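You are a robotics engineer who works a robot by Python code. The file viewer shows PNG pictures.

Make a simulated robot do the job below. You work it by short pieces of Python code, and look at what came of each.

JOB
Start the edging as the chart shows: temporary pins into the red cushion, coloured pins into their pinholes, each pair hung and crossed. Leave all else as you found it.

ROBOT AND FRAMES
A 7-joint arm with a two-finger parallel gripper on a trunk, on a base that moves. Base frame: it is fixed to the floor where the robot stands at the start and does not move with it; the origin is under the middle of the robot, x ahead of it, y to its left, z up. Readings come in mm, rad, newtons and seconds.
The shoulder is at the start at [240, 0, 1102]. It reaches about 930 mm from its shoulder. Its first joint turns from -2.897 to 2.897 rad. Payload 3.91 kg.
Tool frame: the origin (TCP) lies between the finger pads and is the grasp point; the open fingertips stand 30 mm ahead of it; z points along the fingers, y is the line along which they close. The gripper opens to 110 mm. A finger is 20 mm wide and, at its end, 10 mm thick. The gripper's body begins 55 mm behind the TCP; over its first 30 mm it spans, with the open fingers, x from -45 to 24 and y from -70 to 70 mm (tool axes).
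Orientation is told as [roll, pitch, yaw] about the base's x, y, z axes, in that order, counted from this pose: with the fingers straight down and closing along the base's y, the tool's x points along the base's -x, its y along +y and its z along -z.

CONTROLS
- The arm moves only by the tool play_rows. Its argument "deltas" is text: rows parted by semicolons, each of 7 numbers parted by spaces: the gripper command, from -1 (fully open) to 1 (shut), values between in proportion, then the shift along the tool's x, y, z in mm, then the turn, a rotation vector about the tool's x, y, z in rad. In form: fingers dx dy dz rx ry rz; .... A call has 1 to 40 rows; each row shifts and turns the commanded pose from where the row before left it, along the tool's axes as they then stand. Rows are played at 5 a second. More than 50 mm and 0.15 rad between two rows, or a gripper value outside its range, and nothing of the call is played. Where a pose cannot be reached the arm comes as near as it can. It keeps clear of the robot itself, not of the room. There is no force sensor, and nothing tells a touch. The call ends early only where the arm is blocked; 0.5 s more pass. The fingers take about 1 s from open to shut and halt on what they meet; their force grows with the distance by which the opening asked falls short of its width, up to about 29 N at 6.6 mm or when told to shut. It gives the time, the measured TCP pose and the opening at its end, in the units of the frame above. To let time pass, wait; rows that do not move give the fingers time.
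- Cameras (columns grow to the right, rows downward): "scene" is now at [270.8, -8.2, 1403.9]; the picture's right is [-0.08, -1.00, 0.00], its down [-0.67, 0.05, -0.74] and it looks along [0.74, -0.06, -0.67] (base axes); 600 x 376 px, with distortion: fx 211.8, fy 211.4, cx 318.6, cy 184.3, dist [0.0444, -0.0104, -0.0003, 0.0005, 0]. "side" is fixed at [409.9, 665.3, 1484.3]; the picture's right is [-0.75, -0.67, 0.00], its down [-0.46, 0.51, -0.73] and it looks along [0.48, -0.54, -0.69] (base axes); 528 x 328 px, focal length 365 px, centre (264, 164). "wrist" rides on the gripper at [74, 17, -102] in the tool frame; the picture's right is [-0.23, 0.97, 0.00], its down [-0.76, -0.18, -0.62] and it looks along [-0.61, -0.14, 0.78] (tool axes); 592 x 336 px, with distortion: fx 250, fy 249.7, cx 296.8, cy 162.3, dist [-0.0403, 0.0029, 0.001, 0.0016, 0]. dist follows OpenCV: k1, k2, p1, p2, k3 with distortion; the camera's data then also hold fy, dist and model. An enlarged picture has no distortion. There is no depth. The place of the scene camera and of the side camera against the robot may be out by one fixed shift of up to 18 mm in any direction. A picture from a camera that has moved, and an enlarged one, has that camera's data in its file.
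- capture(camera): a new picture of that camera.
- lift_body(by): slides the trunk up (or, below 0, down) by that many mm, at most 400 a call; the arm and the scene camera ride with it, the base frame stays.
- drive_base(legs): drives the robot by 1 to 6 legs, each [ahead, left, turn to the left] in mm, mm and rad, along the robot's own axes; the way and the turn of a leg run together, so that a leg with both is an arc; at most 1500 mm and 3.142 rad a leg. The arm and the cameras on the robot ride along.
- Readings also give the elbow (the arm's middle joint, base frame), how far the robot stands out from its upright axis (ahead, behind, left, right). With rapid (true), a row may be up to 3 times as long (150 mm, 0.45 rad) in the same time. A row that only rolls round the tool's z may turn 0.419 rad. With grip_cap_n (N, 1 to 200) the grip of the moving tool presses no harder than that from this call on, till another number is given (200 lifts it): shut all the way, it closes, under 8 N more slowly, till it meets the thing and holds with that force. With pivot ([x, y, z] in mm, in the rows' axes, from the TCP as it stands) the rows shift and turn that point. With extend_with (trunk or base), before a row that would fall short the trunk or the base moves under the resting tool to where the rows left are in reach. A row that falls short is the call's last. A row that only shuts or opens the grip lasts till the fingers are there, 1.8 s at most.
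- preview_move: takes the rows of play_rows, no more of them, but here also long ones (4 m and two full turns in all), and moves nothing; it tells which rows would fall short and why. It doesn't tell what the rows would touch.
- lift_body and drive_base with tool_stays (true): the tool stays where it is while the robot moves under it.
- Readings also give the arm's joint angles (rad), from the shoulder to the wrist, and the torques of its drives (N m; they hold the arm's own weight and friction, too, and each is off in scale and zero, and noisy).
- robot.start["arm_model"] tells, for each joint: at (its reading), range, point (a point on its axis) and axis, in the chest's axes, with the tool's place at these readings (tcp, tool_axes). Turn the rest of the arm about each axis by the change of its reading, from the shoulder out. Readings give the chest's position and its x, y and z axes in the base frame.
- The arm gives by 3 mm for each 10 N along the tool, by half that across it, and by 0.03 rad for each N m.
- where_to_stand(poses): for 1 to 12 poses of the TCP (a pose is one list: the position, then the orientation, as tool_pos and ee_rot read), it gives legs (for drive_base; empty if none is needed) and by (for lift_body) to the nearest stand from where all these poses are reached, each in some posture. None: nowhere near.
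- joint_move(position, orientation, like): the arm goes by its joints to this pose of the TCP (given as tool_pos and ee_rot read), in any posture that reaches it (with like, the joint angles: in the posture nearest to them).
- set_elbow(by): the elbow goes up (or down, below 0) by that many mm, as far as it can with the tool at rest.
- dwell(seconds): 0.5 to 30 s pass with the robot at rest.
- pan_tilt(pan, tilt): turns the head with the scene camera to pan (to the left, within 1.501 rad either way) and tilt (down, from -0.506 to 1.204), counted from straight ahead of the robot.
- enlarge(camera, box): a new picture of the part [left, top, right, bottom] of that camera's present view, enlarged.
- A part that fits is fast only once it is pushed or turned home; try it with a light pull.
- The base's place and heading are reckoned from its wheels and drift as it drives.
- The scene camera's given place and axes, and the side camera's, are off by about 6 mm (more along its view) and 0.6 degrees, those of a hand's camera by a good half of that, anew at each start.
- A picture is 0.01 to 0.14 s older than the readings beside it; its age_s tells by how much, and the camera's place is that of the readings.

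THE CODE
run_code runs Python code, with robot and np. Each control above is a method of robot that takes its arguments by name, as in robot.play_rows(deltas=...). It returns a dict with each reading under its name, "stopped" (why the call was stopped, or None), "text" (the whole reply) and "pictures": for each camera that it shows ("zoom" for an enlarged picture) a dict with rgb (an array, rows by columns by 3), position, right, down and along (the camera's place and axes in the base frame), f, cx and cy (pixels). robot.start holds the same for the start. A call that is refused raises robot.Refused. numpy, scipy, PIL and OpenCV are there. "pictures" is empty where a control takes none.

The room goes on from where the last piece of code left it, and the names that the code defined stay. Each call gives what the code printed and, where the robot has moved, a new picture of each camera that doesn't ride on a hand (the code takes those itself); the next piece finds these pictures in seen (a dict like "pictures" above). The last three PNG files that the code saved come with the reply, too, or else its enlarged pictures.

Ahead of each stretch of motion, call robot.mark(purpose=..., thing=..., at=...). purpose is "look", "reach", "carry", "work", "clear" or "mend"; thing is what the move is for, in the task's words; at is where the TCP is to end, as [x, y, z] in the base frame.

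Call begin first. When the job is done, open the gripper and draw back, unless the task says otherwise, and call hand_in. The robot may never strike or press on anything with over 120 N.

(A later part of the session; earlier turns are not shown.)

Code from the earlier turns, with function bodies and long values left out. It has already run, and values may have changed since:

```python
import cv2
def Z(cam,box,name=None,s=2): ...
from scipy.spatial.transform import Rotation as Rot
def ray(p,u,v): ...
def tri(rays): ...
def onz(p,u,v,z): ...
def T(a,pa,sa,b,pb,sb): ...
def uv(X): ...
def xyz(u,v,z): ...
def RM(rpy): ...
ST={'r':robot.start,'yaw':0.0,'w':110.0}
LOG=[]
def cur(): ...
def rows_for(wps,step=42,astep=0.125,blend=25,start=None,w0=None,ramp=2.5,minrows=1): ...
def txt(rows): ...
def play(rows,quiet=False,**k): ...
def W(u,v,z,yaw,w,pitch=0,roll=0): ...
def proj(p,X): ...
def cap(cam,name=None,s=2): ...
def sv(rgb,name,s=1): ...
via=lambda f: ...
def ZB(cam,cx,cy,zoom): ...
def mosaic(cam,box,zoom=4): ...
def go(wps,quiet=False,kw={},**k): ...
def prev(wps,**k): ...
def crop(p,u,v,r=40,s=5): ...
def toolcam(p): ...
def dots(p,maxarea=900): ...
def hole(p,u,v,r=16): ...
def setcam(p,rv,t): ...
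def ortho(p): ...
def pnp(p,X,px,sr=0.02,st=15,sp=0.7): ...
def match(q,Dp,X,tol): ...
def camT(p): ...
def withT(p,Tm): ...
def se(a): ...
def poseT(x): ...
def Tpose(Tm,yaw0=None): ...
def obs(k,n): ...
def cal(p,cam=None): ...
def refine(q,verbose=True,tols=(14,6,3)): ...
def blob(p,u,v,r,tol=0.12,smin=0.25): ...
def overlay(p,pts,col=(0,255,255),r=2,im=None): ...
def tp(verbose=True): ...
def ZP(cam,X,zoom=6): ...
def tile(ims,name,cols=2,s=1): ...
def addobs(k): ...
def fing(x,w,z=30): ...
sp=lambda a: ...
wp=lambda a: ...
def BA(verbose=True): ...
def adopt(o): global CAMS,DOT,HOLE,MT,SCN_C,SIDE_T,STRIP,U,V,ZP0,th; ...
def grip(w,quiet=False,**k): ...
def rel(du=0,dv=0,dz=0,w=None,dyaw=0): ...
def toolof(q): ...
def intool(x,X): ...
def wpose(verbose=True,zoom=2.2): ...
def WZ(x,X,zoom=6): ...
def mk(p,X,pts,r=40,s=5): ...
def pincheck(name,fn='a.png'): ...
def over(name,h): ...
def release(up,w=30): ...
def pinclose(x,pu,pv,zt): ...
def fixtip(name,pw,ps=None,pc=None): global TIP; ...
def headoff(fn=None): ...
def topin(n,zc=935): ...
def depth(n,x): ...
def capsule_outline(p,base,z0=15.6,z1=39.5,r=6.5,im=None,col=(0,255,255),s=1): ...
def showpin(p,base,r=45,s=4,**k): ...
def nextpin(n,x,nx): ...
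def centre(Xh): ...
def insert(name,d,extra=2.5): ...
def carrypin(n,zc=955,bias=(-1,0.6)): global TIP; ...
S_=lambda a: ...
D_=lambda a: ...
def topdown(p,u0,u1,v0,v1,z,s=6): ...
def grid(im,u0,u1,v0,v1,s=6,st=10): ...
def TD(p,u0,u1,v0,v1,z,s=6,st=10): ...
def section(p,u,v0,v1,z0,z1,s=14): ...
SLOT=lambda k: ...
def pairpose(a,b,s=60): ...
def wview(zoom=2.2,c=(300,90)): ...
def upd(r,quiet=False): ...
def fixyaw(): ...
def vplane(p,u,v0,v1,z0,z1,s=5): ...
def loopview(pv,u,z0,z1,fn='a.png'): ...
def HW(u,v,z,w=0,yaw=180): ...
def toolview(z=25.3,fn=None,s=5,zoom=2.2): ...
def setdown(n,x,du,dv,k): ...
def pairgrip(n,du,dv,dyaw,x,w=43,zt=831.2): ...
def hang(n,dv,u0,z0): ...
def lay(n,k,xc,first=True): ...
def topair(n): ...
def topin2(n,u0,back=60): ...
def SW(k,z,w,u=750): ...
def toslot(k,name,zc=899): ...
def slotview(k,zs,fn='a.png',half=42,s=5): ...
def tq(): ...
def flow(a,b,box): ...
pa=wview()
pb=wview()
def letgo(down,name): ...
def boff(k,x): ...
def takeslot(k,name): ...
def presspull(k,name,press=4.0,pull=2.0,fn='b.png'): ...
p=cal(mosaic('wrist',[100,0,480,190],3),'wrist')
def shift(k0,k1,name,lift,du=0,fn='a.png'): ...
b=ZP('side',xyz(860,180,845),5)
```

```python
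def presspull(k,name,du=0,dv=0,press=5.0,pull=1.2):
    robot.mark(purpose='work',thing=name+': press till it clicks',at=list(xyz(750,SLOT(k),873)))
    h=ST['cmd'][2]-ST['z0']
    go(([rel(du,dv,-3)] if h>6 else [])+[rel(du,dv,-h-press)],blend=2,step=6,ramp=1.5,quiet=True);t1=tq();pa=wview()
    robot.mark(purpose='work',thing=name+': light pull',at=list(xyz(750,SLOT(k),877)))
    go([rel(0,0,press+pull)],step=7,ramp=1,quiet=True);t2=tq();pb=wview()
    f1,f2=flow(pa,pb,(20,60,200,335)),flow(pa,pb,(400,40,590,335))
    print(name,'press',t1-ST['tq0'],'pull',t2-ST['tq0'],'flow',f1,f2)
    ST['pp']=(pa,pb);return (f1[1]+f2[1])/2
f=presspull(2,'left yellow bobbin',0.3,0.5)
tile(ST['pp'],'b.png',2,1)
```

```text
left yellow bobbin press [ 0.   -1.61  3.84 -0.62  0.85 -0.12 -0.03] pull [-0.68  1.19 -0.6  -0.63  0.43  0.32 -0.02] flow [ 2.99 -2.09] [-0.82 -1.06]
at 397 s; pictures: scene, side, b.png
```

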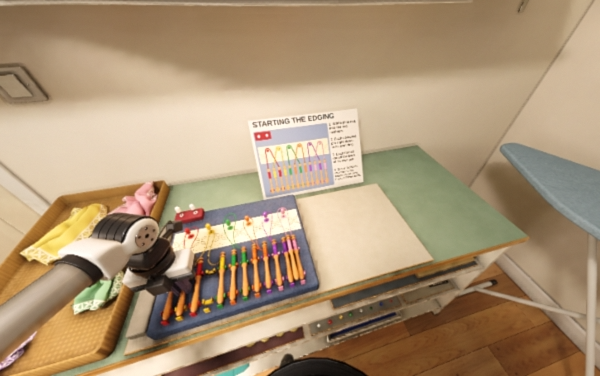

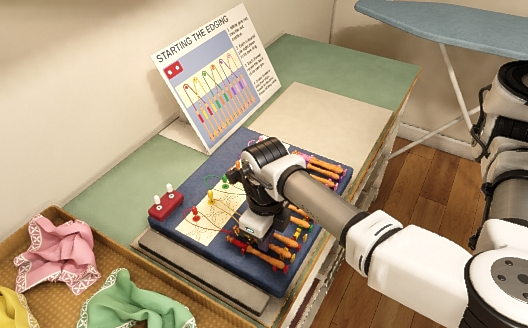

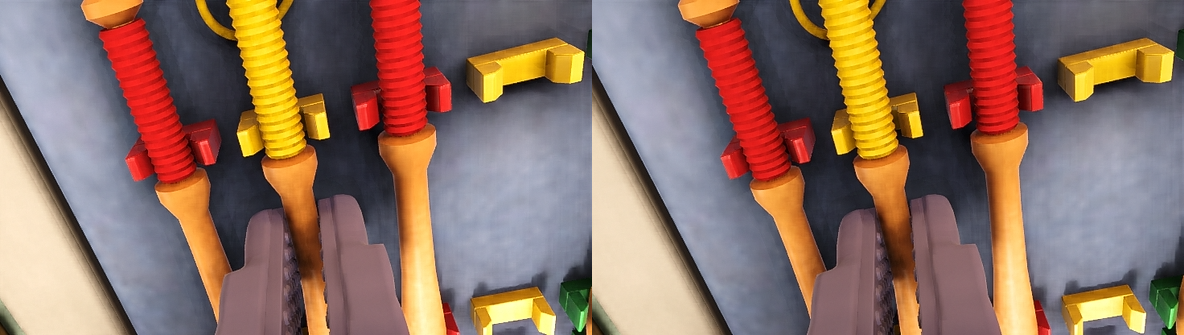

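```python
def lk(a,b,pts,win=15):
    g=lambda p:cv2.cvtColor(p['rgb'],cv2.COLOR_RGB2GRAY)
    P=np.array(pts,np.float32).reshape(-1,1,2);Q,st,er=cv2.calcOpticalFlowPyrLK(g(a),g(b),P,None,winSize=(win,win),maxLevel=1);return (Q-P)[:,0]
pa,pb=ST['pp']
print(lk(pa,pb,[(244,152),(328,137),(322,97),(264,163),(316,150),(283,211),(360,205),(200,165),(366,128),(487,100)]))
def jac():
    am=robot.start['arm_model'];q=np.array(ST['r']['joint angles'])-np.array(am['at']);Tm=np.eye(4);ax=[];pt=[]
    for i in range(7):
        a=np.array(am['axis'][i]);p=np.array(am['point'][i]);ax.append(Tm[:3,:3]@a);pt.append(Tm[:3,:3]@p+Tm[:3,3])
        M=np.eye(4);M[:3,:3]=Rot.from_rotvec(a*q[i]).as_matrix();M[:3,3]=p-M[:3,:3]@p;Tm=Tm@M
    e=Tm[:3,:3]@np.array(am['tcp'])+Tm[:3,3]-[0,0,25]
    return np.array([np.cross(a,e-p)/1000 for a,p in zip(ax,pt)])
def force(dt):
    J=jac();w=1/np.array([.35,.35,.3,.35,.1,.08,.04]);F=np.linalg.lstsq(J*w[:,None],np.array(dt)*w,rcond=None)[0];return uv(F)
print('force by hand, press',force([0,-1.61,3.84,-.62,.85,-.12,-.03]),'pull',force([-0.68,1.19,-0.6,-0.63,0.43,0.32,-0.02]))
print('red2 held',force([-1.04,.82,-.43,.93,-.28,.39,0]),'red2 free',force([-0.12,-0.09,-0.69,0.01,-0.2,-0.12,0.12]))
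tile([crop(pa,285,150,70,4),crop(pb,285,150,70,4)],'a.png',2)
```

```text
[[ 2.27 -1.99]
 [ 1.01 -1.56]
 [ 1.06 -0.94]
 [-0.01  0.05]
 [ 0.    0.08]
 [ 0.06  0.04]
 [ 0.14  0.26]
 [ 2.65 -1.74]
 [ 0.94 -1.58]
 [-0.38 -1.02]]
force by hand, press [  1.97   2.81 -12.05] pull [-0.48  2.19  2.36]
red2 held [-2.31 -0.37  3.17] red2 free [ 0.11 -0.79  1.59]
at 397 s; pictures: a.png
```

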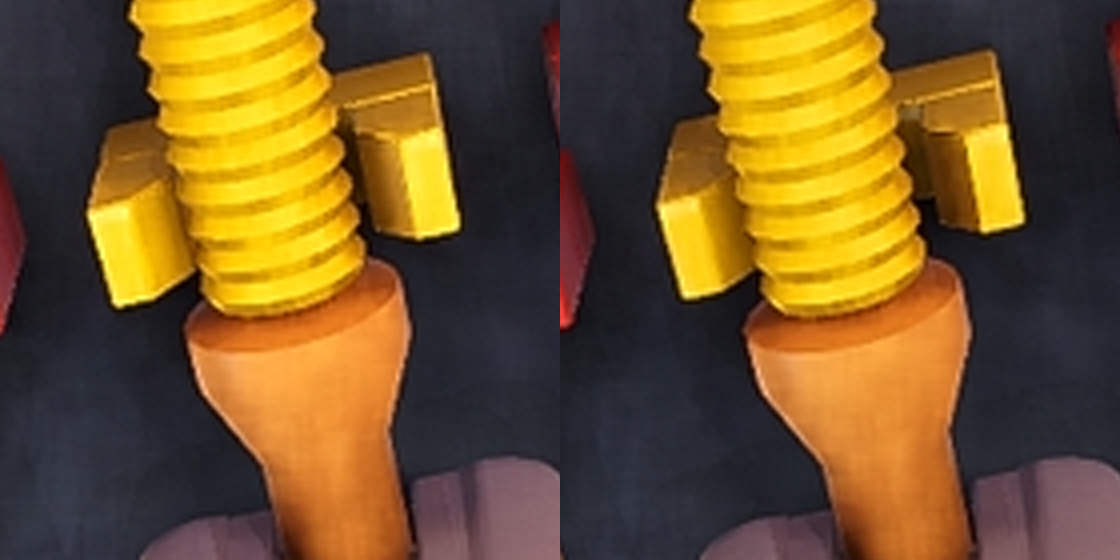

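```python
def held(pa,pb):
    g=lambda p:cv2.cvtColor(p['rgb'],cv2.COLOR_RGB2GRAY)
    m=np.zeros(pa['rgb'].shape[:2],np.uint8);m[20:325,10:200]=1;m[20:325,405:585]=1
    P=cv2.goodFeaturesToTrack(g(pa),80,0.02,8,mask=m);Q,st,er=cv2.calcOpticalFlowPyrLK(g(pa),g(pb),P,None,winSize=(15,15),maxLevel=1)
    M,_=cv2.estimateAffinePartial2D(P[st==1],Q[st==1],ransacReprojThreshold=1.0)
    rise=(1-np.hypot(M[0,0],M[0,1]))*150;c=lk(pa,pb,[(244,152),(328,137)]).mean(0)-lk(pa,pb,[(264,163),(316,150)]).mean(0)
    return rise,c
def presspull(k,name,du=0,dv=0,press=7.0,pull=1.4):
    robot.mark(purpose='work',thing=name+': press till it clicks',at=list(xyz(750,SLOT(k),873)))
    h=ST['cmd'][2]-ST['z0']
    go(([rel(du,dv,-3)] if h>6 else [])+[rel(du,dv,-h-press)],blend=2,step=6,ramp=1.5,quiet=True);F1=force(tq()-ST['tq0']);pa=wview()
    robot.mark(purpose='work',thing=name+': light pull',at=list(xyz(750,SLOT(k),877)))
    go([rel(0,0,press+pull)],step=9,ramp=1,quiet=True);F2=force(tq()-ST['tq0']);pb=wview()
    rise,c=held(pa,pb);ST['pp']=(pa,pb)
    print(name,'press F',F1,'pull F',F2,'rise %.2f'%rise,'clip shift px',c)
    return rise,c,F2
print(held(pa,pb))
robot.mark(purpose='mend',thing='left yellow bobbin: lift clear to press it again',at=list(xyz(750,SLOT(2),887)))
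go([rel(0,0,10)],step=8,ramp=1,quiet=True)
res=presspull(2,'left yellow bobbin',0,-0.7)
```

```text
(np.float64(1.7985552235352864), array([ 1.64, -1.84], dtype=float32))
left yellow bobbin press F [  1.5    3.09 -16.02] pull F [-0.23  0.07  1.89] rise 1.16 clip shift px [ 1.25 -3.44]
at 400 s; pictures: scene, side, 839_zoom.png, 841_zoom.png
```

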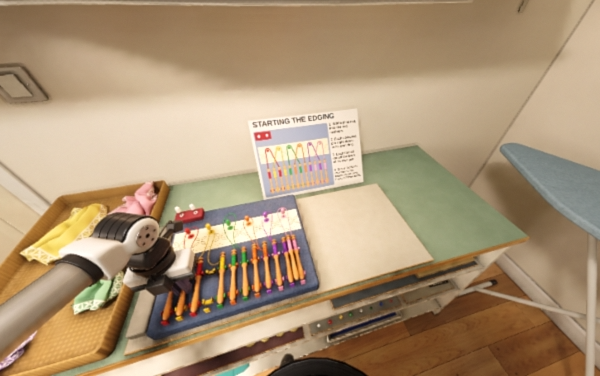

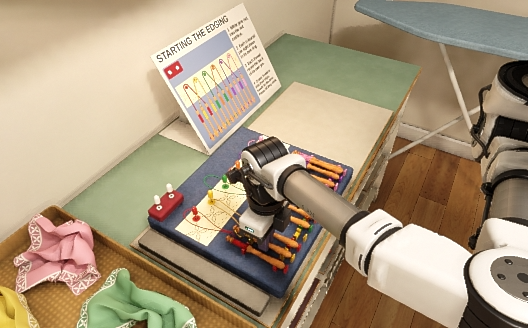

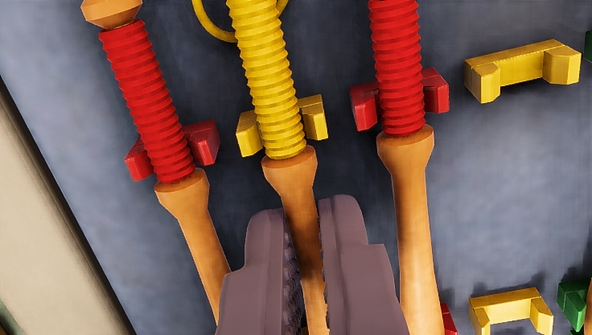

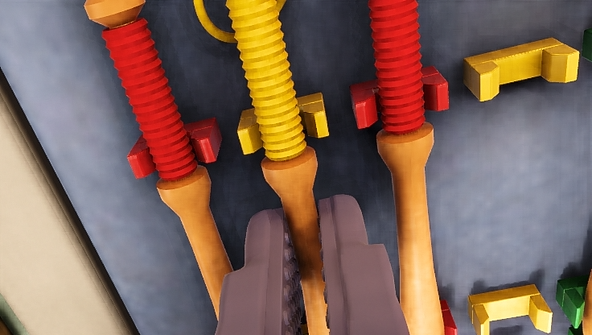

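```python
robot.mark(purpose='mend',thing='left yellow bobbin: lift clear to press it again',at=list(xyz(750,SLOT(2),887)))
go([rel(0,0,10)],step=8,ramp=1,quiet=True);ST['tq0']=tq();print('free F',force(tq()-ST['tq0']))
robot.mark(purpose='work',thing='left yellow bobbin: press till it clicks',at=list(xyz(750,SLOT(2),873)))
go([rel(0,0,ST['z0']-6-ST['cmd'][2])],step=6,ramp=1.5,quiet=True);pa=wview();print(-6,force(tq()-ST['tq0']))
robot.mark(purpose='work',thing='left yellow bobbin: light pull',at=list(xyz(750,SLOT(2),876)))
for z in (-1.0,0.0):
    go([rel(0,0,ST['z0']+z-ST['cmd'][2])],step=3,ramp=1,quiet=True);pb=wview();print(z,force(tq()-ST['tq0']),held(pa,pb))
```

```text
free F [0. 0. 0.]
-6 [ -0.75   1.5  -15.78]
-1.0 [-3.41  0.67  0.63] (np.float64(-0.006777544227476451), array([-0.13, -0.41], dtype=float32))
0.0 [-2.61  0.92 -0.04] (np.float64(0.024077833167268636), array([-0.16, -0.38], dtype=float32))
at 404 s; pictures: scene, side, 845_zoom.png, 847_zoom.png, 849_zoom.png
```

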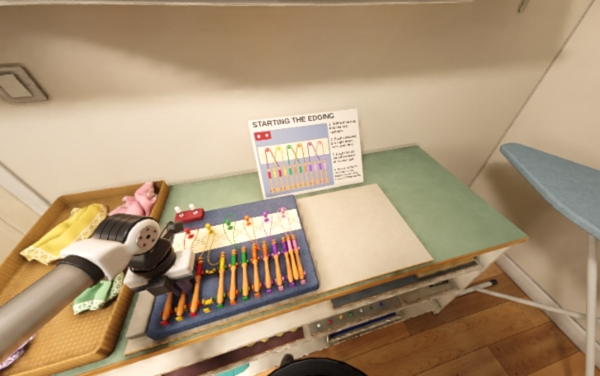

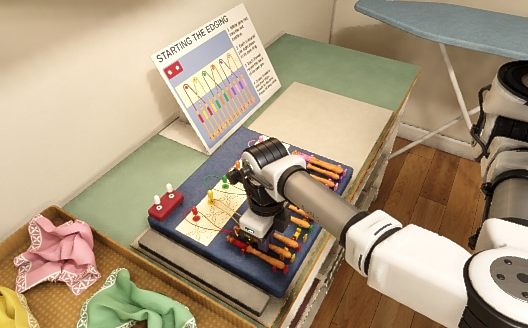

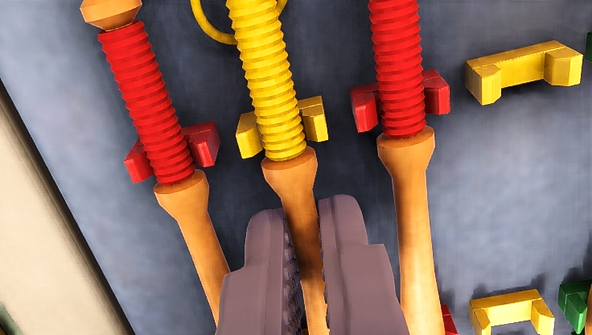

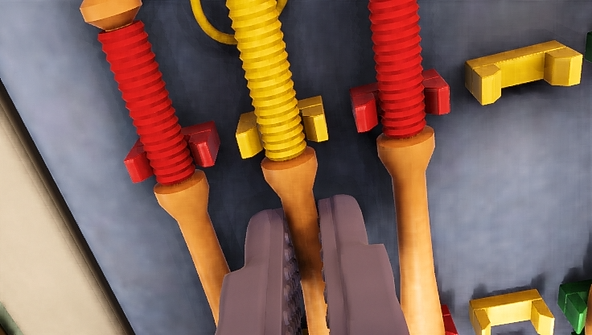

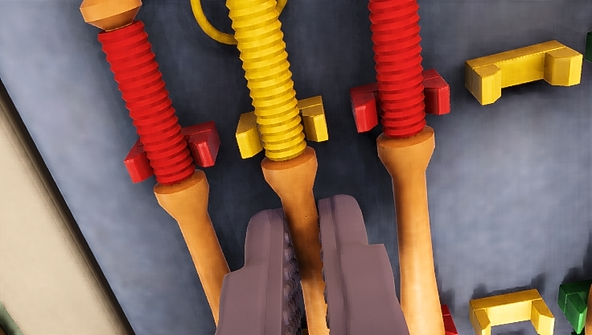

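```python
go([rel(0,0,0.9)],step=3,ramp=1,quiet=True);pb=wview();print(force(tq()-ST['tq0']),held(pa,pb))
sv(pb['rgb'][:60,:60],'a.png')
```

```text
[-3.56  0.69  4.6 ] (np.float64(0.0071829817623048076), array([-0.16, -0.36], dtype=float32))
at 404 s; pictures: scene, side, a.png
```

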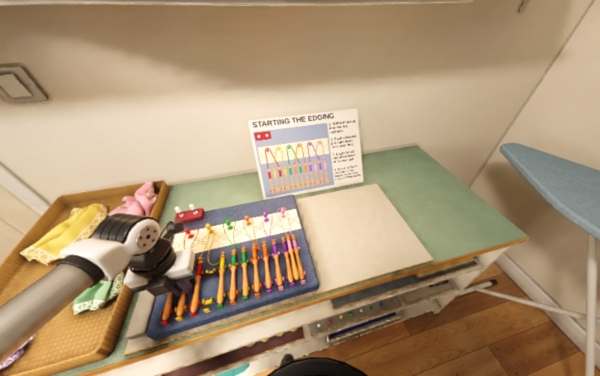

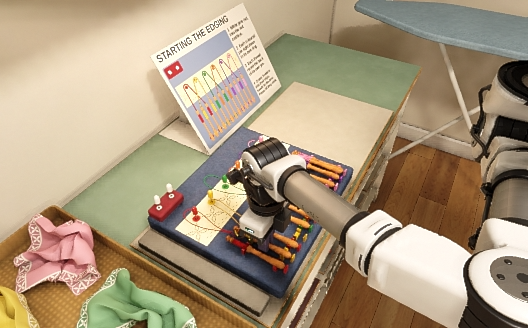

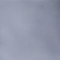

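```python
def presspull(k,name,du=0,dv=0,press=6.0):
    robot.mark(purpose='work',thing=name+': press till it clicks',at=list(xyz(750,SLOT(k),873)))
    h=ST['cmd'][2]-ST['z0'];t0=(tq()+ST['tq0'])/2
    go(([rel(du,dv,-3)] if h>6 else [])+[rel(du,dv,-h-press)],blend=2,step=6,ramp=1.5,quiet=True);F1=force(tq()-t0);pa=wview()
    robot.mark(purpose='work',thing=name+': light pull',at=list(xyz(750,SLOT(k),876)))
    z=float(np.clip(0.5*(-press-F1[2]*0.38),-0.6,0.6))+0.7
    g=ST['w'];d=press+z;play([[1,0,0,-a,0,0,0] for a in (d-3.2,2.0,0.8,0.4)],True);ST['cmd'][:3]+=RM(ST['cmd'][3:])@[0,0,-d]
    F2=force(tq()-t0);pb=wview();rise,c=held(pa,pb)
    print(name,'press F',F1,'pull z %.1f'%z,'F',F2,'rise %.2f'%rise,'clip shift',c)
    if rise<0.3 and F2[2]<2.0:
        go([rel(0,0,0.5)],step=3,ramp=0.5,quiet=True);z+=0.5;F2=force(tq()-t0);pb=wview();rise,c=held(pa,pb);print('   more: F',F2,'rise %.2f'%rise,c)
    ST['pp']=(pa,pb);ST['pull']=z
    return rise<0.3 and F2[2]>1.2
letgo(0.9,'left yellow bobbin')
shift(5,4,'right yellow bobbin',30,0.3)
b=ZP('side',xyz(850,180,845),5);sv(b['rgb'],'b.png',1.8)
```

```text
true uv [748.67 117.74 876.1 ] rpy mrad [-3.02 -3.39] yaw 180.14 | true-cmd [-1.63 -3.24  0.8 ] [-3.02 -3.39  2.44]
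bobbin y in tool -0.73 width 8.9
w 8.2
true uv [750.77 146.79 885.75] rpy mrad [-0.3  -0.64] yaw 180.13 | true-cmd [ 0.17 -2.95 -0.55] [-0.3  -0.64  2.36]
at 410 s; pictures: scene, side, a.png, b.png
```

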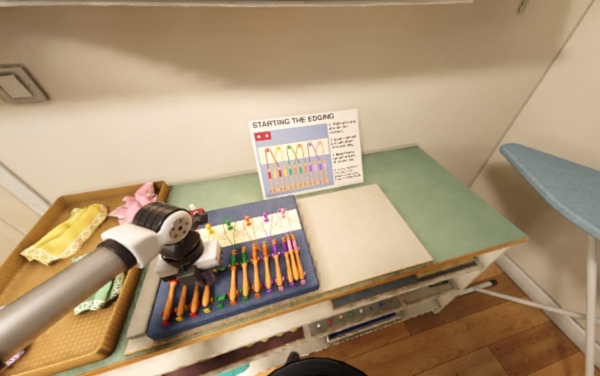

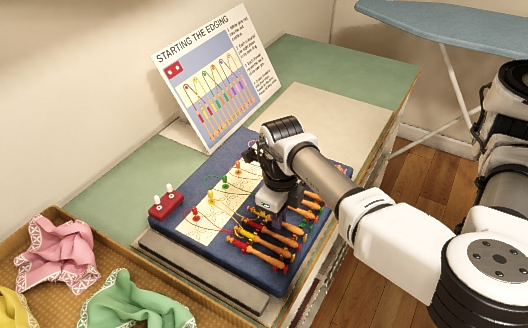

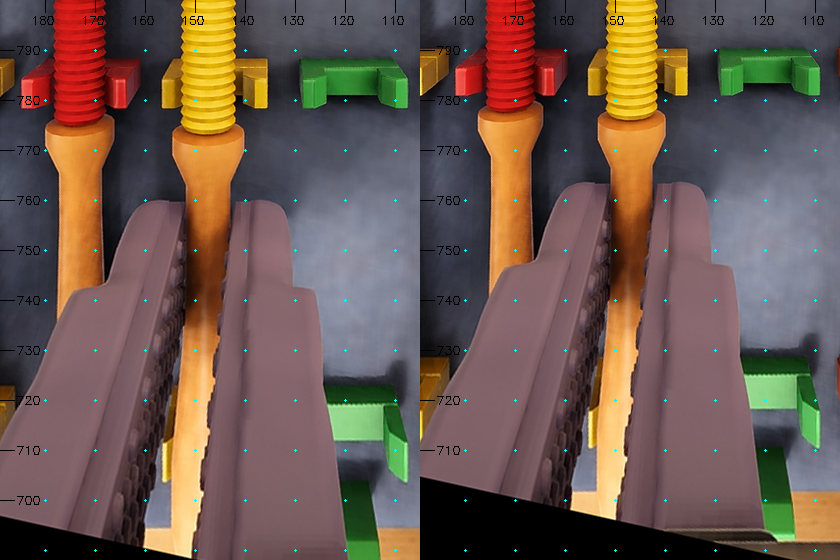

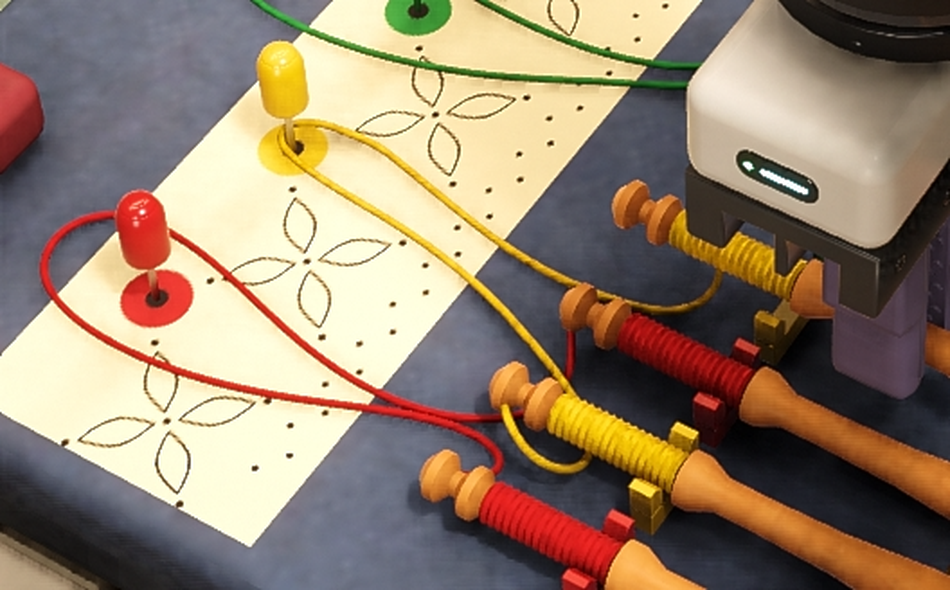

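```python
ok=presspull(4,'right yellow bobbin',-0.7,-0.6)
if ok:
    letgo(ST['pull'],'right yellow bobbin')
    shift(6,5,'left green bobbin',15,0.5)
```

```text
right yellow bobbin press F [  1.74  -0.86 -16.62] pull z 0.9 F [-0.54  0.43  2.85] rise 0.39 clip shift [-1.2  0.4]
at 413 s; pictures: scene, side, 871_zoom.png, 873_zoom.png
```

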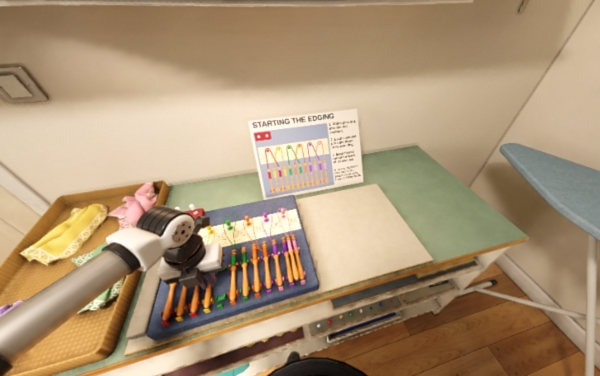

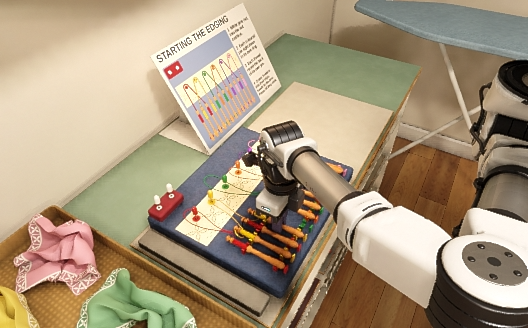

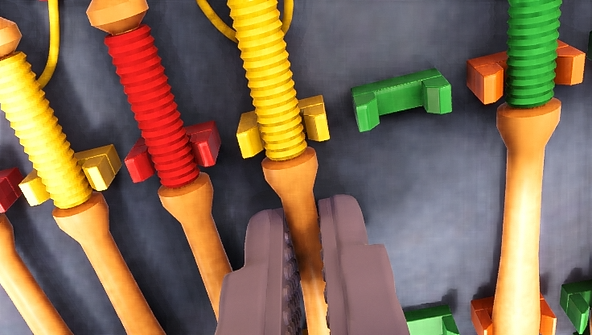

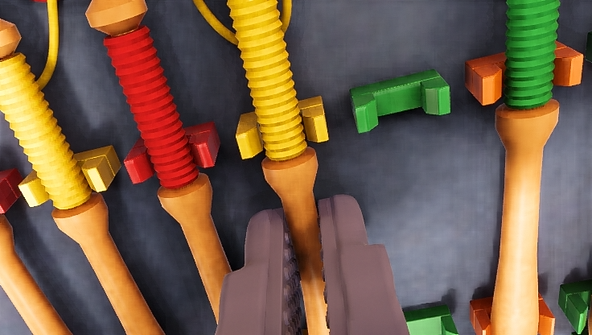

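```python
ST['tq0']=(ST['tq0']+tq())/2;t0=ST['tq0']
robot.mark(purpose='work',thing='right yellow bobbin: press till it clicks',at=list(xyz(750,SLOT(4),872)))
go([rel(0,0,ST['z0']-9.5-ST['cmd'][2])],step=5,ramp=1.5,quiet=True);pa=wview();print(force(tq()-t0),held(ST['pp'][0],pa))
robot.mark(purpose='work',thing='right yellow bobbin: light pull',at=list(xyz(750,SLOT(4),876)))
d=9.5+0.9;play([[1,0,0,-a,0,0,0] for a in (d-3.2,2.0,0.8,0.4)],True);ST['cmd'][:3]+=RM(ST['cmd'][3:])@[0,0,-d]
pb=wview();print(force(tq()-t0),held(pa,pb));tile([pa,pb],'a.png',2)
```

```text
[ -0.73   1.43 -18.07] (np.float64(-1.779006447072573), array([-1.41,  0.  ], dtype=float32))
[ 0.22 -0.19 -0.51] (np.float64(2.4576409336554916), array([-0.44, -0.81], dtype=float32))
at 415 s; pictures: scene, side, a.png
```

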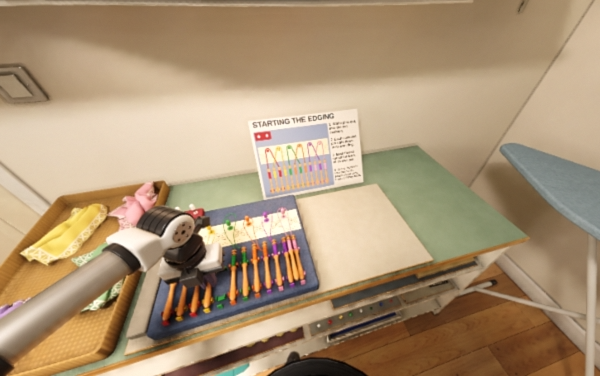

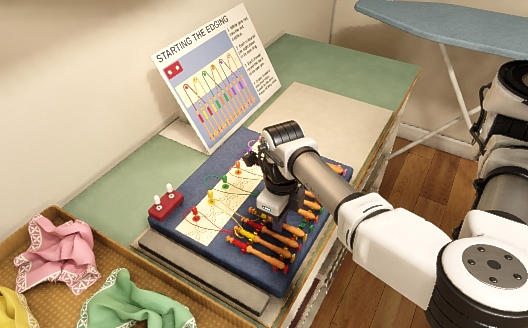

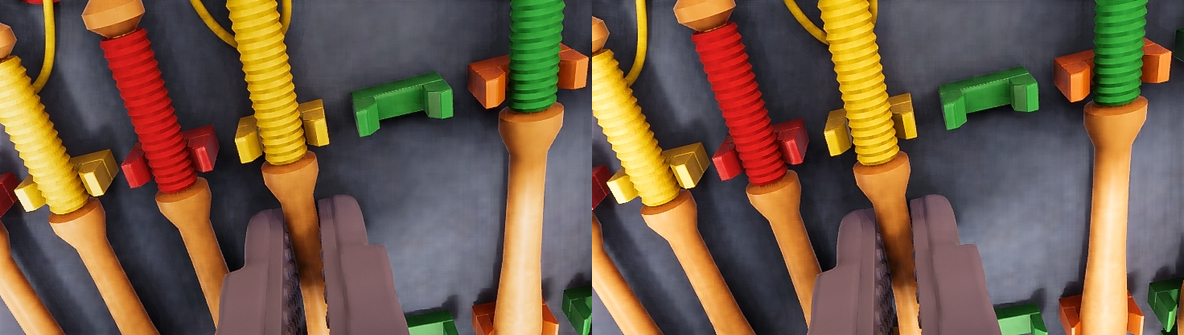

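```python
def bshift(pa,pb):
    """how far the hand rose, and how far the bobbin moved against its clip (px)"""
    rise,_=held(pa,pb)
    g=lambda p:cv2.cvtColor(p['rgb'],cv2.COLOR_RGB2GRAY)
    def L(pts):
        P=np.array(pts,np.float32).reshape(-1,1,2);Q,st,er=cv2.calcOpticalFlowPyrLK(g(pa),g(pb),P,None,winSize=(15,15),maxLevel=2);return (Q-P)[:,0].mean(0)
    return rise,L([(244,152),(328,137)]),L([(264,163),(316,152)])
def presspull(k,name,du=0,dv=0,press=5.0,fn='b.png'):
    robot.mark(purpose='work',thing=name+': press till it clicks',at=list(xyz(750,SLOT(k),873)))
    h=ST['cmd'][2]-ST['z0'];t0=(tq()+ST['tq0'])/2
    go(([rel(du,dv,-3)] if h>6 else [])+[rel(du,dv,-h-press)],blend=2,step=6,ramp=1.5,quiet=True);F1=force(tq()-t0);pa=wview()
    robot.mark(purpose='work',thing=name+': light pull',at=list(xyz(750,SLOT(k),878)))
    d=press+3.0;play([[1,0,0,-a,0,0,0] for a in (0.8,1.7,d-5.0,1.5,1.0)],True,grip_cap_n=1.5);ST['cmd'][:3]+=RM(ST['cmd'][3:])@[0,0,-d]
    F2=force(tq()-t0);pb=wview();rise,cl,bb=bshift(pa,pb)
    print(name,'press F',F1,'pull F',F2,'hand rose %.1f'%rise,'clip',cl,'bobbin',bb,'w',ST['r']['grip_width'])
    ST['pp']=(pa,pb);tile([crop(pa,290,170,90,2),crop(pb,290,170,90,2)],fn,2)
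    return rise>1.5 and bb[1]<0.7*cl[1]<-1.5
ST['z0']-=1.8
robot.mark(purpose='mend',thing='right yellow bobbin: lift clear to press it again',at=list(xyz(750,SLOT(4),886)))
go([rel(0,0,9)],step=8,ramp=1,quiet=True)
ok=presspull(4,'right yellow bobbin');print(ok)
```

```text
right yellow bobbin press F [ 0.39 -0.41 -9.46] pull F [-0.18  0.16 -0.38] hand rose 4.1 clip [-21.07 -84.38] bobbin [ 1.   -3.22] w 8.6
False
at 418 s; pictures: scene, side, b.png
```

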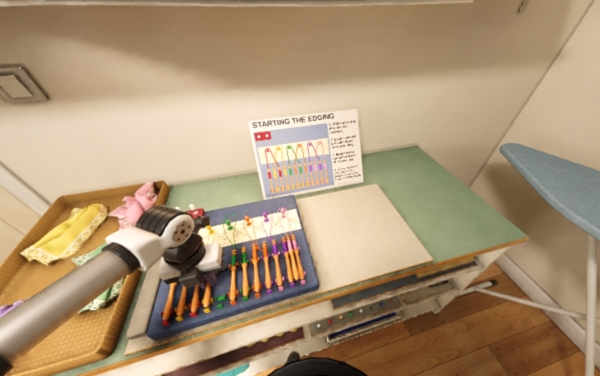

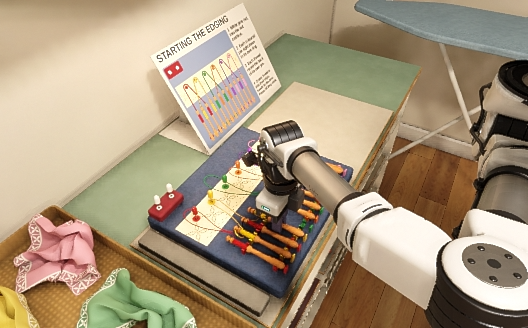

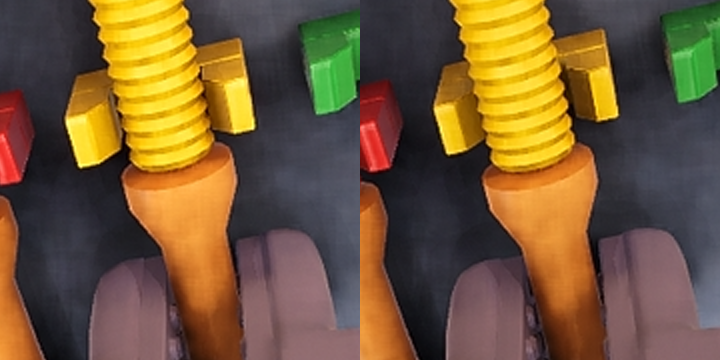

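```python
ST['z0']-=1.0
grip(0,True,grip_cap_n=200)
robot.mark(purpose='mend',thing='right yellow bobbin: lift clear to press it again',at=list(xyz(750,SLOT(4),886)))
go([rel(0,0,8)],step=8,ramp=1,quiet=True);t0=tq();ph=wview();print('w',ST['r']['grip_width']);tp()
robot.mark(purpose='work',thing='right yellow bobbin: press till it clicks',at=list(xyz(750,SLOT(4),872)))
go([rel(0,0,ST['z0']-5.5-ST['cmd'][2])],step=6,ramp=1.5,quiet=True);pa=wview();print('press',force(tq()-t0),'slip px',lk(ph,pa,[(264,166),(316,154)]).mean(0));tp()
go([rel(0,0,4.0)],step=3,ramp=1,quiet=True);pm=wview();print('eased',force(tq()-t0),held(pa,pm))
tile([crop(q_,290,170,90,2) for q_ in (ph,pa,pm)],'b.png',3)
```

```text
w 8.0
true uv [748.5  146.91 883.99] rpy mrad [-0.71 -5.1 ] yaw 180.12 | true-cmd [-1.4  -2.22 -0.51] [-0.71 -5.1   2.07]
press [  1.2   -2.17 -12.99] slip px [0.91 3.  ]
true uv [748.63 146.76 872.36] rpy mrad [-4.43 -3.77] yaw 180.06 | true-cmd [-1.27 -2.37  5.36] [-4.43 -3.77  0.99]
eased [-2.75 -0.03  1.15] (np.float64(0.027092896464797622), array([-0.09,  0.02], dtype=float32))
at 421 s; pictures: scene, side, b.png
```

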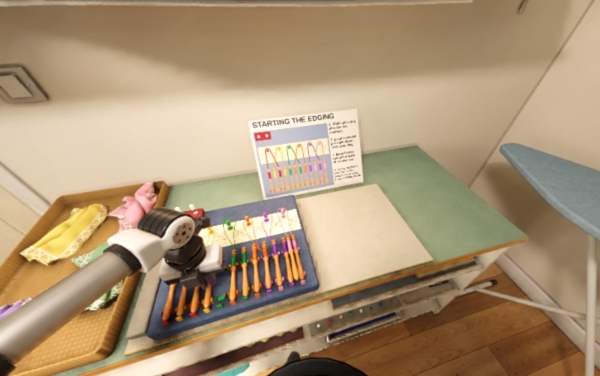

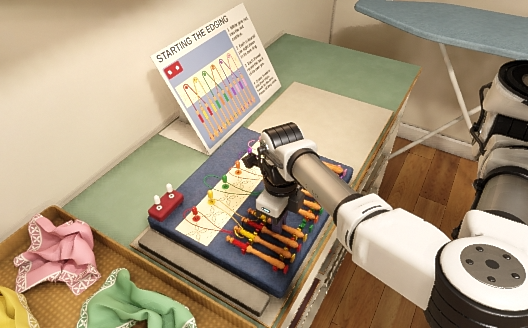

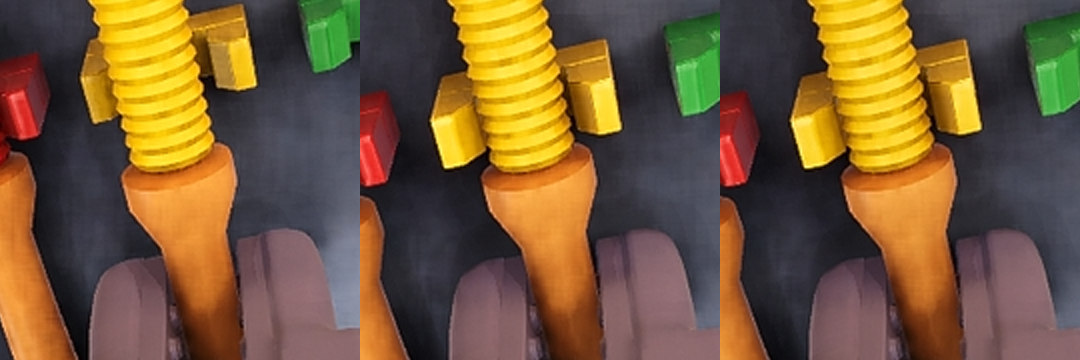

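```python
robot.mark(purpose='work',thing='right yellow bobbin: light pull',at=list(xyz(750,SLOT(4),876)))
r=grip(0,True,grip_cap_n=1.5);print('w',r['grip_width'],r['time']);pc=wview();print('weak',force(tq()-t0),held(pa,pc))
go([rel(0,0,4.5)],step=2,ramp=1,quiet=True);pb=wview();print('pulled',force(tq()-t0),held(pa,pb))
tile([crop(q_,290,170,90,2) for q_ in (pa,pc,pb)],'b.png',3)
```

```text
w 8.8 422.2
weak [-2.19  0.9  -2.26] (np.float64(-0.5980650168956214), array([0.15, 0.53], dtype=float32))
pulled [-0.53 -0.11  2.27] (np.float64(2.62405715618782), array([ 0.61, -1.58], dtype=float32))
at 423 s; pictures: scene, side, b.png
```

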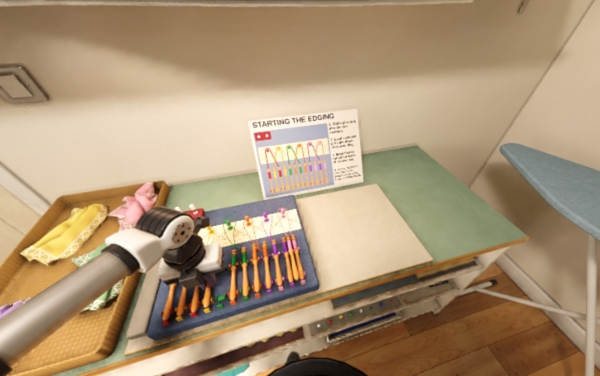

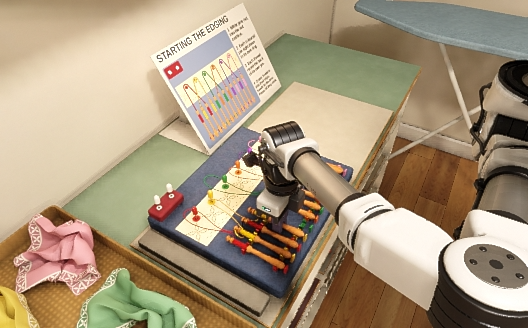

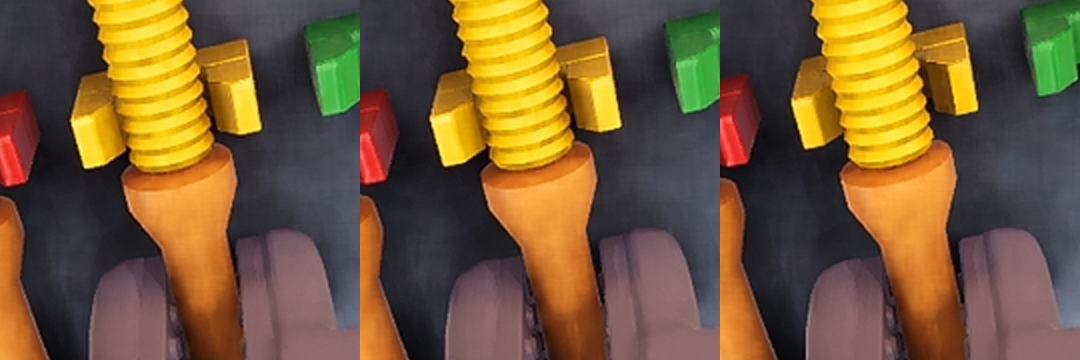

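```python
ps=ZP('side',xyz(790,110,850),3.2)
pc=ZP('scene',xyz(790,90,850),3.5)
tile([ps,pc],'a.png',2,1.5)
pw=cap('wrist');sv(pw['rgb'],'b.png',2)
pz=ZP('side',xyz(740,SLOT(4),850),6);pz2=ZP('scene',xyz(740,SLOT(4),850),6)
tile([pz,pz2],'c.png',2,1.5)
```

```text
at 423 s; pictures: a.png, b.png, c.png
```

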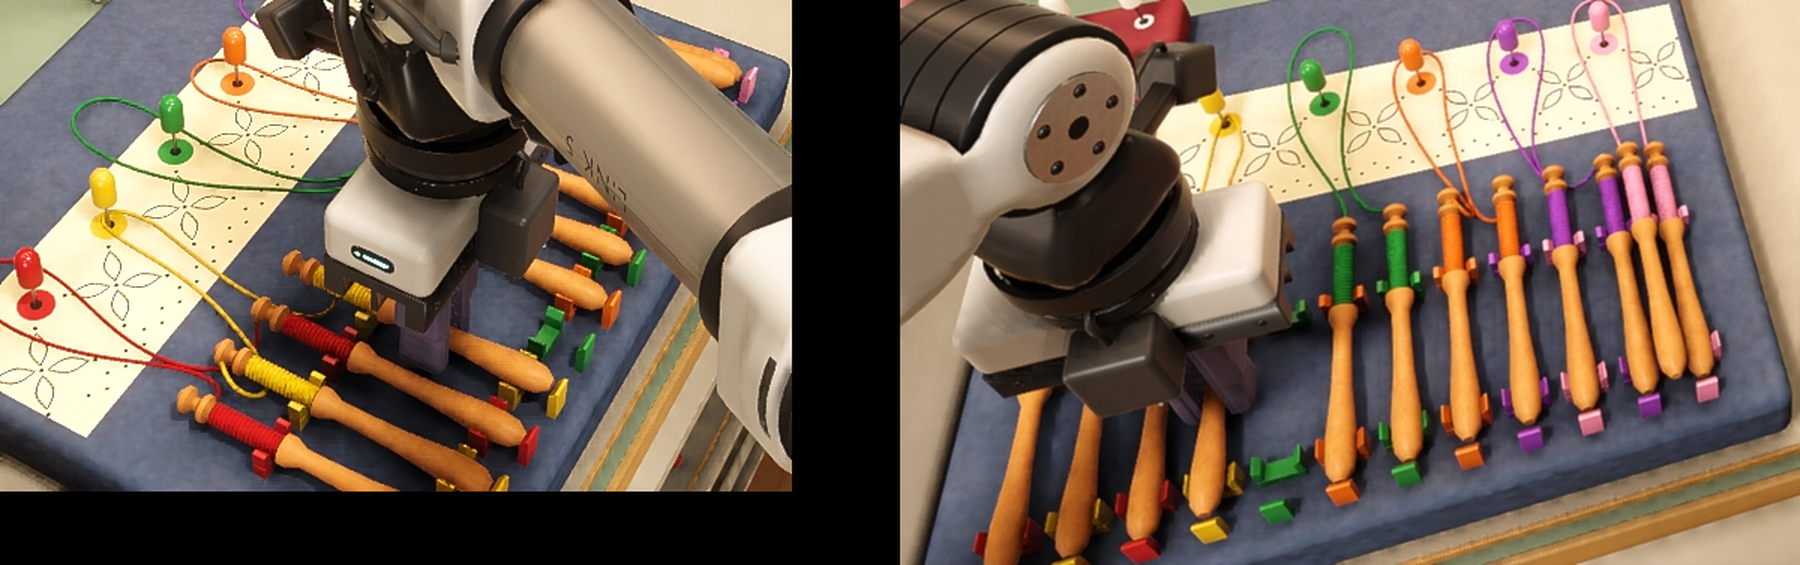

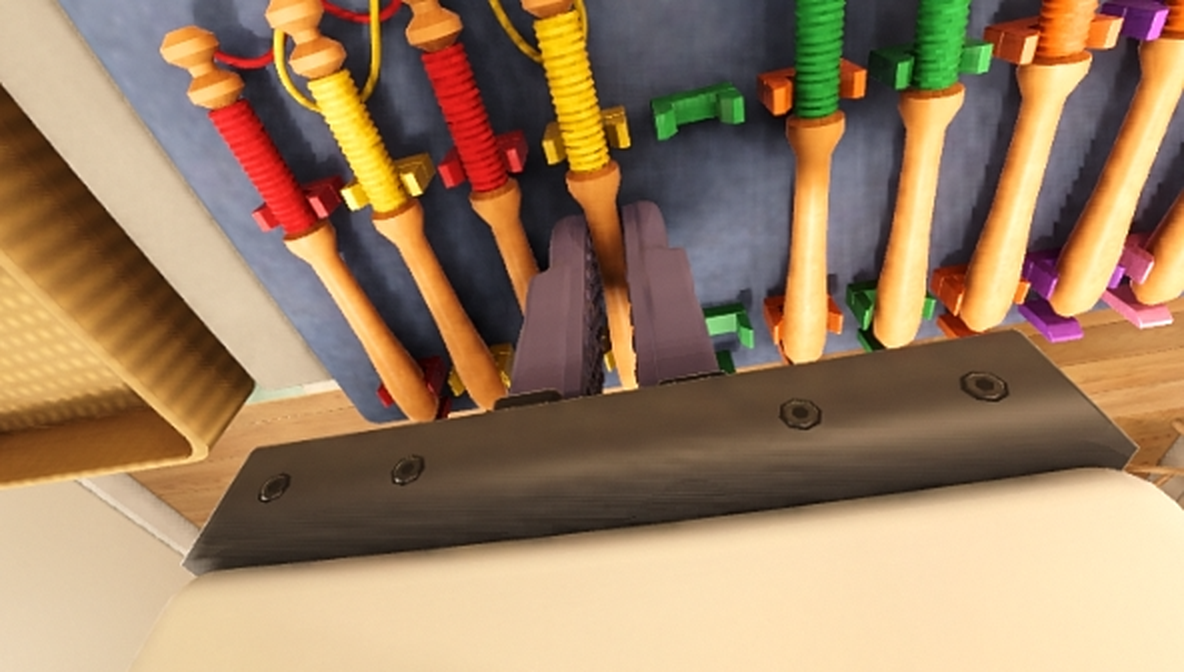

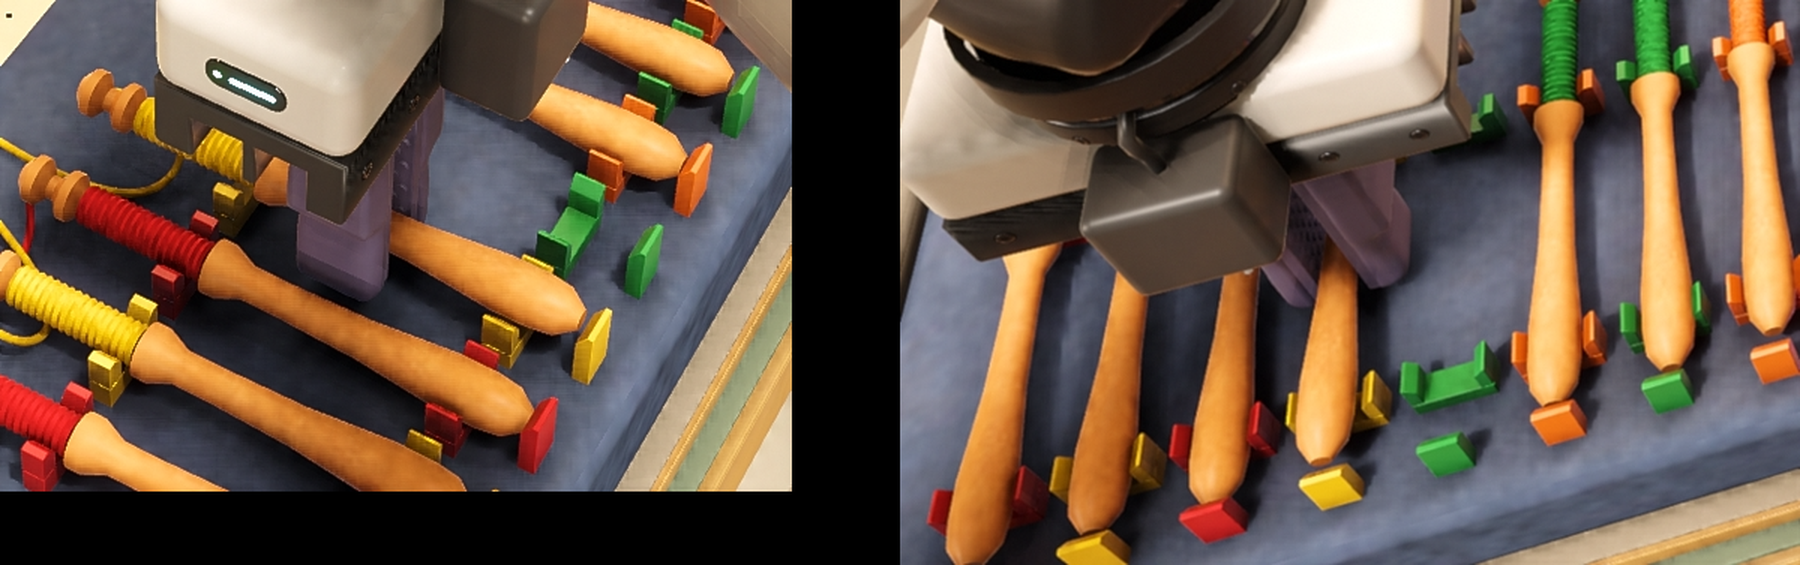

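```python
print(LOG[-1].keys(),len(LOG))
for L in LOG[-46:]:
    r=L.get('r',L)
    try:
        print(r['time'],'uv',uv(np.array(r['tool_pos'])).round(1),'w',r['grip_width'],'cmd',uv(L['cmd'][:3]).round(1) if 'cmd' in L else None,np.array(r['joint torques']))
    except Exception as e: print(e,L.keys())
p=cal(mosaic('wrist',[60,0,500,210],4),'wrist')
sv(TD(p,688,830,60,250,852,6),'a.png',1)
```

```text
dict_keys(['time', 'tool_pos', 'ee_rot', 'grip_width', 'joint angles', 'joint torques', 'elbow', 'chest position', 'robot x, y, heading', 'stopped', 'cmd']) 165
376.3 uv [751.  202.9 876. ] w 16.6 cmd [751.3 203.2 874.6] [ 0.28 12.78 -7.7   0.7   0.13  0.2   0.03]
376.9 uv [750.5 203.2 875.4] w 8.0 cmd None [ 0.83 12.9  -8.16  1.25 -0.18 -0.2   0.04]
378.4 uv [750.9 230.2 883.8] w 7.9 cmd [751.1 231.6 884.6] [-0.49 13.43 -8.49  0.69  0.18  0.03 -0.05]
379.4 uv [749.2 230.2 875.3] w 7.9 cmd [751.1 231.6 870.6] [ 2.24 10.34 -4.13  0.7   0.18 -1.07  0.02]
380.0 uv [749.2 230.2 875.3] w 8.0 cmd [751.1 231.6 876.2] [ 1.74 13.58 -9.98  0.97  0.12 -0.86  0.07]
381.1 uv [750.3 229.7 873.6] w 16.6 cmd None [-0.08 13.05 -8.52  0.53  0.14  0.18  0.04]
383.1 uv [749.6 176.5 874.3] w 16.6 cmd [750.3 177.  875.3] [ 0.19 12.11 -7.97  0.82  0.08  0.15 -0.05]
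383.8 uv [750.9 174.2 875.7] w 13.7 cmd [750.3 176.1 875.3] [ 0.16 12.75 -8.19  0.69  0.1   0.15 -0.02]
384.6 uv [751.  174.4 876. ] w 7.9 cmd None [ 0.51 12.92 -7.62  1.09 -0.05  0.14 -0.02]
385.2 uv [750.9 174.4 876. ] w 7.9 cmd [750.3 176.1 871.3] [-0.31 10.46 -3.28  0.51  0.02  0.58  0.  ]
386.1 uv [749.7 174.6 876.9] w 7.9 cmd [750.3 176.1 877.3] [ 0.39 12.83 -8.31  1.1  -0.25  0.02  0.1 ]
387.0 uv [749.1 173.7 889.3] w 7.9 cmd [750.3 176.1 888.3] [ 0.35 12.76 -7.71  0.08  0.08  0.18  0.  ]
388.4 uv [750.4 175.3 876.3] w 7.9 cmd [750.3 176.1 869.8] [-0.34 10.49 -2.19  0.56  0.13  0.44  0.01]
389.1 uv [750.5 175.2 876.4] w 7.9 cmd [750.3 176.1 876.6] [-0.53 13.74 -8.05  2.02 -0.33  0.53 -0.02]
390.0 uv [749.  175.5 875.5] w 16.9 cmd None [ 0.73 12.17 -7.79  0.37  0.07  0.22  0.06]
391.6 uv [750.1 146.8 875. ] w 16.9 cmd [750.3 149.  875.3] [ 0.25 12.27 -7.55  1.    0.15  0.02 -0.02]
392.4 uv [750.  146.7 874.9] w 7.8 cmd None [-0.23 12.36 -7.95  0.43  0.03  0.14  0.  ]
394.7 uv [748.7 201.8 886.5] w 7.8 cmd [749.8 205.1 886.3] [ 0.56 13.28 -8.46  0.16  0.16  0.06  0.01]
395.9 uv [749.9 202.8 875.4] w 7.8 cmd [750.1 205.6 870.3] [-0.23 10.75 -4.11 -0.19  0.88  0.02 -0.03]
396.8 uv [750.  203.6 876.3] w 7.8 cmd [750.1 205.6 876.5] [-0.91 13.55 -8.55 -0.2   0.46  0.46 -0.02]
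397.8 uv [750.5 203.1 887.5] w 7.8 cmd [750.1 205.6 886.5] [ 0.52 13.42 -8.3   0.24  0.05  0.19  0.  ]
398.9 uv [750.  202.9 876.3] w 7.8 cmd [750.1 204.9 868.3] [-0.28 10.12 -2.51 -0.39  0.86  0.14  0.07]
400.1 uv [748.9 203.3 877.7] w 7.8 cmd [750.1 204.9 876.7] [-0.02 13.13 -8.42  0.8   0.08  0.2  -0.02]
401.8 uv [749.2 202.9 886.6] w 7.8 cmd [750.1 204.9 886.7] [ 0.52 12.57 -8.15  0.6   0.18  0.08 -0.04]
403.0 uv [750.4 203.6 874.7] w 7.8 cmd [750.1 204.9 869.3] [-0.68 10.02 -2.21  0.61  0.37  0.31  0.01]
403.8 uv [750.4 203.6 874.7] w 7.8 cmd [750.1 204.9 874.3] [-0.7  13.74 -7.07  0.78 -0.08  0.79 -0.03]
404.1 uv [750.4 203.6 874.7] w 7.8 cmd [750.1 204.9 875.3] [-0.75 12.77 -7.42  0.55  0.08  0.69  0.  ]
404.4 uv [750.4 203.6 874.7] w 7.8 cmd [750.1 204.9 876.2] [-0.79 14.29 -8.54  0.61 -0.09  0.84  0.02]
405.5 uv [750.3 203.7 874.8] w 16.9 cmd None [ 0.43 13.36 -8.23  0.65  0.01  0.09 -0.01]
407.1 uv [748.6 118.4 875.5] w 16.9 cmd [750.3 121.  875.3] [-0.01 11.69 -7.42  0.67  0.11  0.1   0.05]
407.9 uv [749.9 118.7 875.5] w 13.9 cmd [750.3 121.7 875.3] [-0.26 12.27 -7.71  0.77  0.14  0.07 -0.03]
408.7 uv [749.8 118.6 875.5] w 8.2 cmd None [ 0.06 11.82 -7.47  0.86  0.07  0.18  0.03]
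410.2 uv [751.2 146.8 884.9] w 8.2 cmd [750.6 149.7 886.3] [-0.37 12.14 -8.06  0.64  0.16  0.07  0.01]
411.6 uv [749.8 147.2 875. ] w 8.3 cmd [749.9 149.1 869.3] [ 0.93  9.39 -2.49  0.85  0.16 -0.33 -0.1 ]
412.5 uv [750.  146.9 875.1] w 8.2 cmd None [-0.62 12.92 -8.44  0.91  0.13  0.25 -0.06]
413.7 uv [749.1 146.3 871.7] w 8.2 cmd [749.9 149.1 865.8] [-0.52  9.97 -1.49  0.97  0.3   0.54 -0.06]
414.6 uv [748.9 146.6 874.8] w 8.2 cmd None [ 0.47 12.64 -7.69  0.75  0.09  0.17  0.  ]
415.5 uv [748.1 146.1 883.7] w 8.2 cmd [749.9 149.1 885.2] [-0.71 11.61 -7.98  0.48  0.02  0.17  0.02]
416.6 uv [750.2 146.3 871.9] w 8.2 cmd [749.9 149.1 868.5] [-0.1  10.64 -4.77  1.27  0.08  0.05  0.1 ]
417.9 uv [749.7 146.7 876. ] w 8.6 cmd None [ 0.01 13.12 -7.35  0.7   0.05  0.22 -0.01]
418.5 uv [749.6 146.7 876.1] w 8.0 cmd None [ 0.2  12.36 -7.81  1.07  0.14  0.09 -0.01]
419.3 uv [749.2 148.4 883.7] w 8.0 cmd [749.9 149.1 884.5] [ 0.73 12.36 -7.48  0.58  0.18  0.1   0.02]
420.5 uv [750.  148.6 871.1] w 8.0 cmd [749.9 149.1 867. ] [ 1.45  9.5  -3.56  1.59 -0.03 -0.44 -0.08]
421.3 uv [750.  148.6 871.1] w 8.0 cmd [749.9 149.1 871. ] [-0.59 12.24 -7.23  0.9  -0.25  0.57  0.02]
422.2 uv [749.6 148.7 870.6] w 8.8 cmd None [-0.77 12.06 -6.17  1.71  0.16  0.59 -0.03]
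423.3 uv [747.4 147.1 874.3] w 8.7 cmd [749.9 149.1 875.5] [-0.12 12.67 -8.13  0.85  0.07  0.13  0.  ]
at 423 s; pictures: a.png
```

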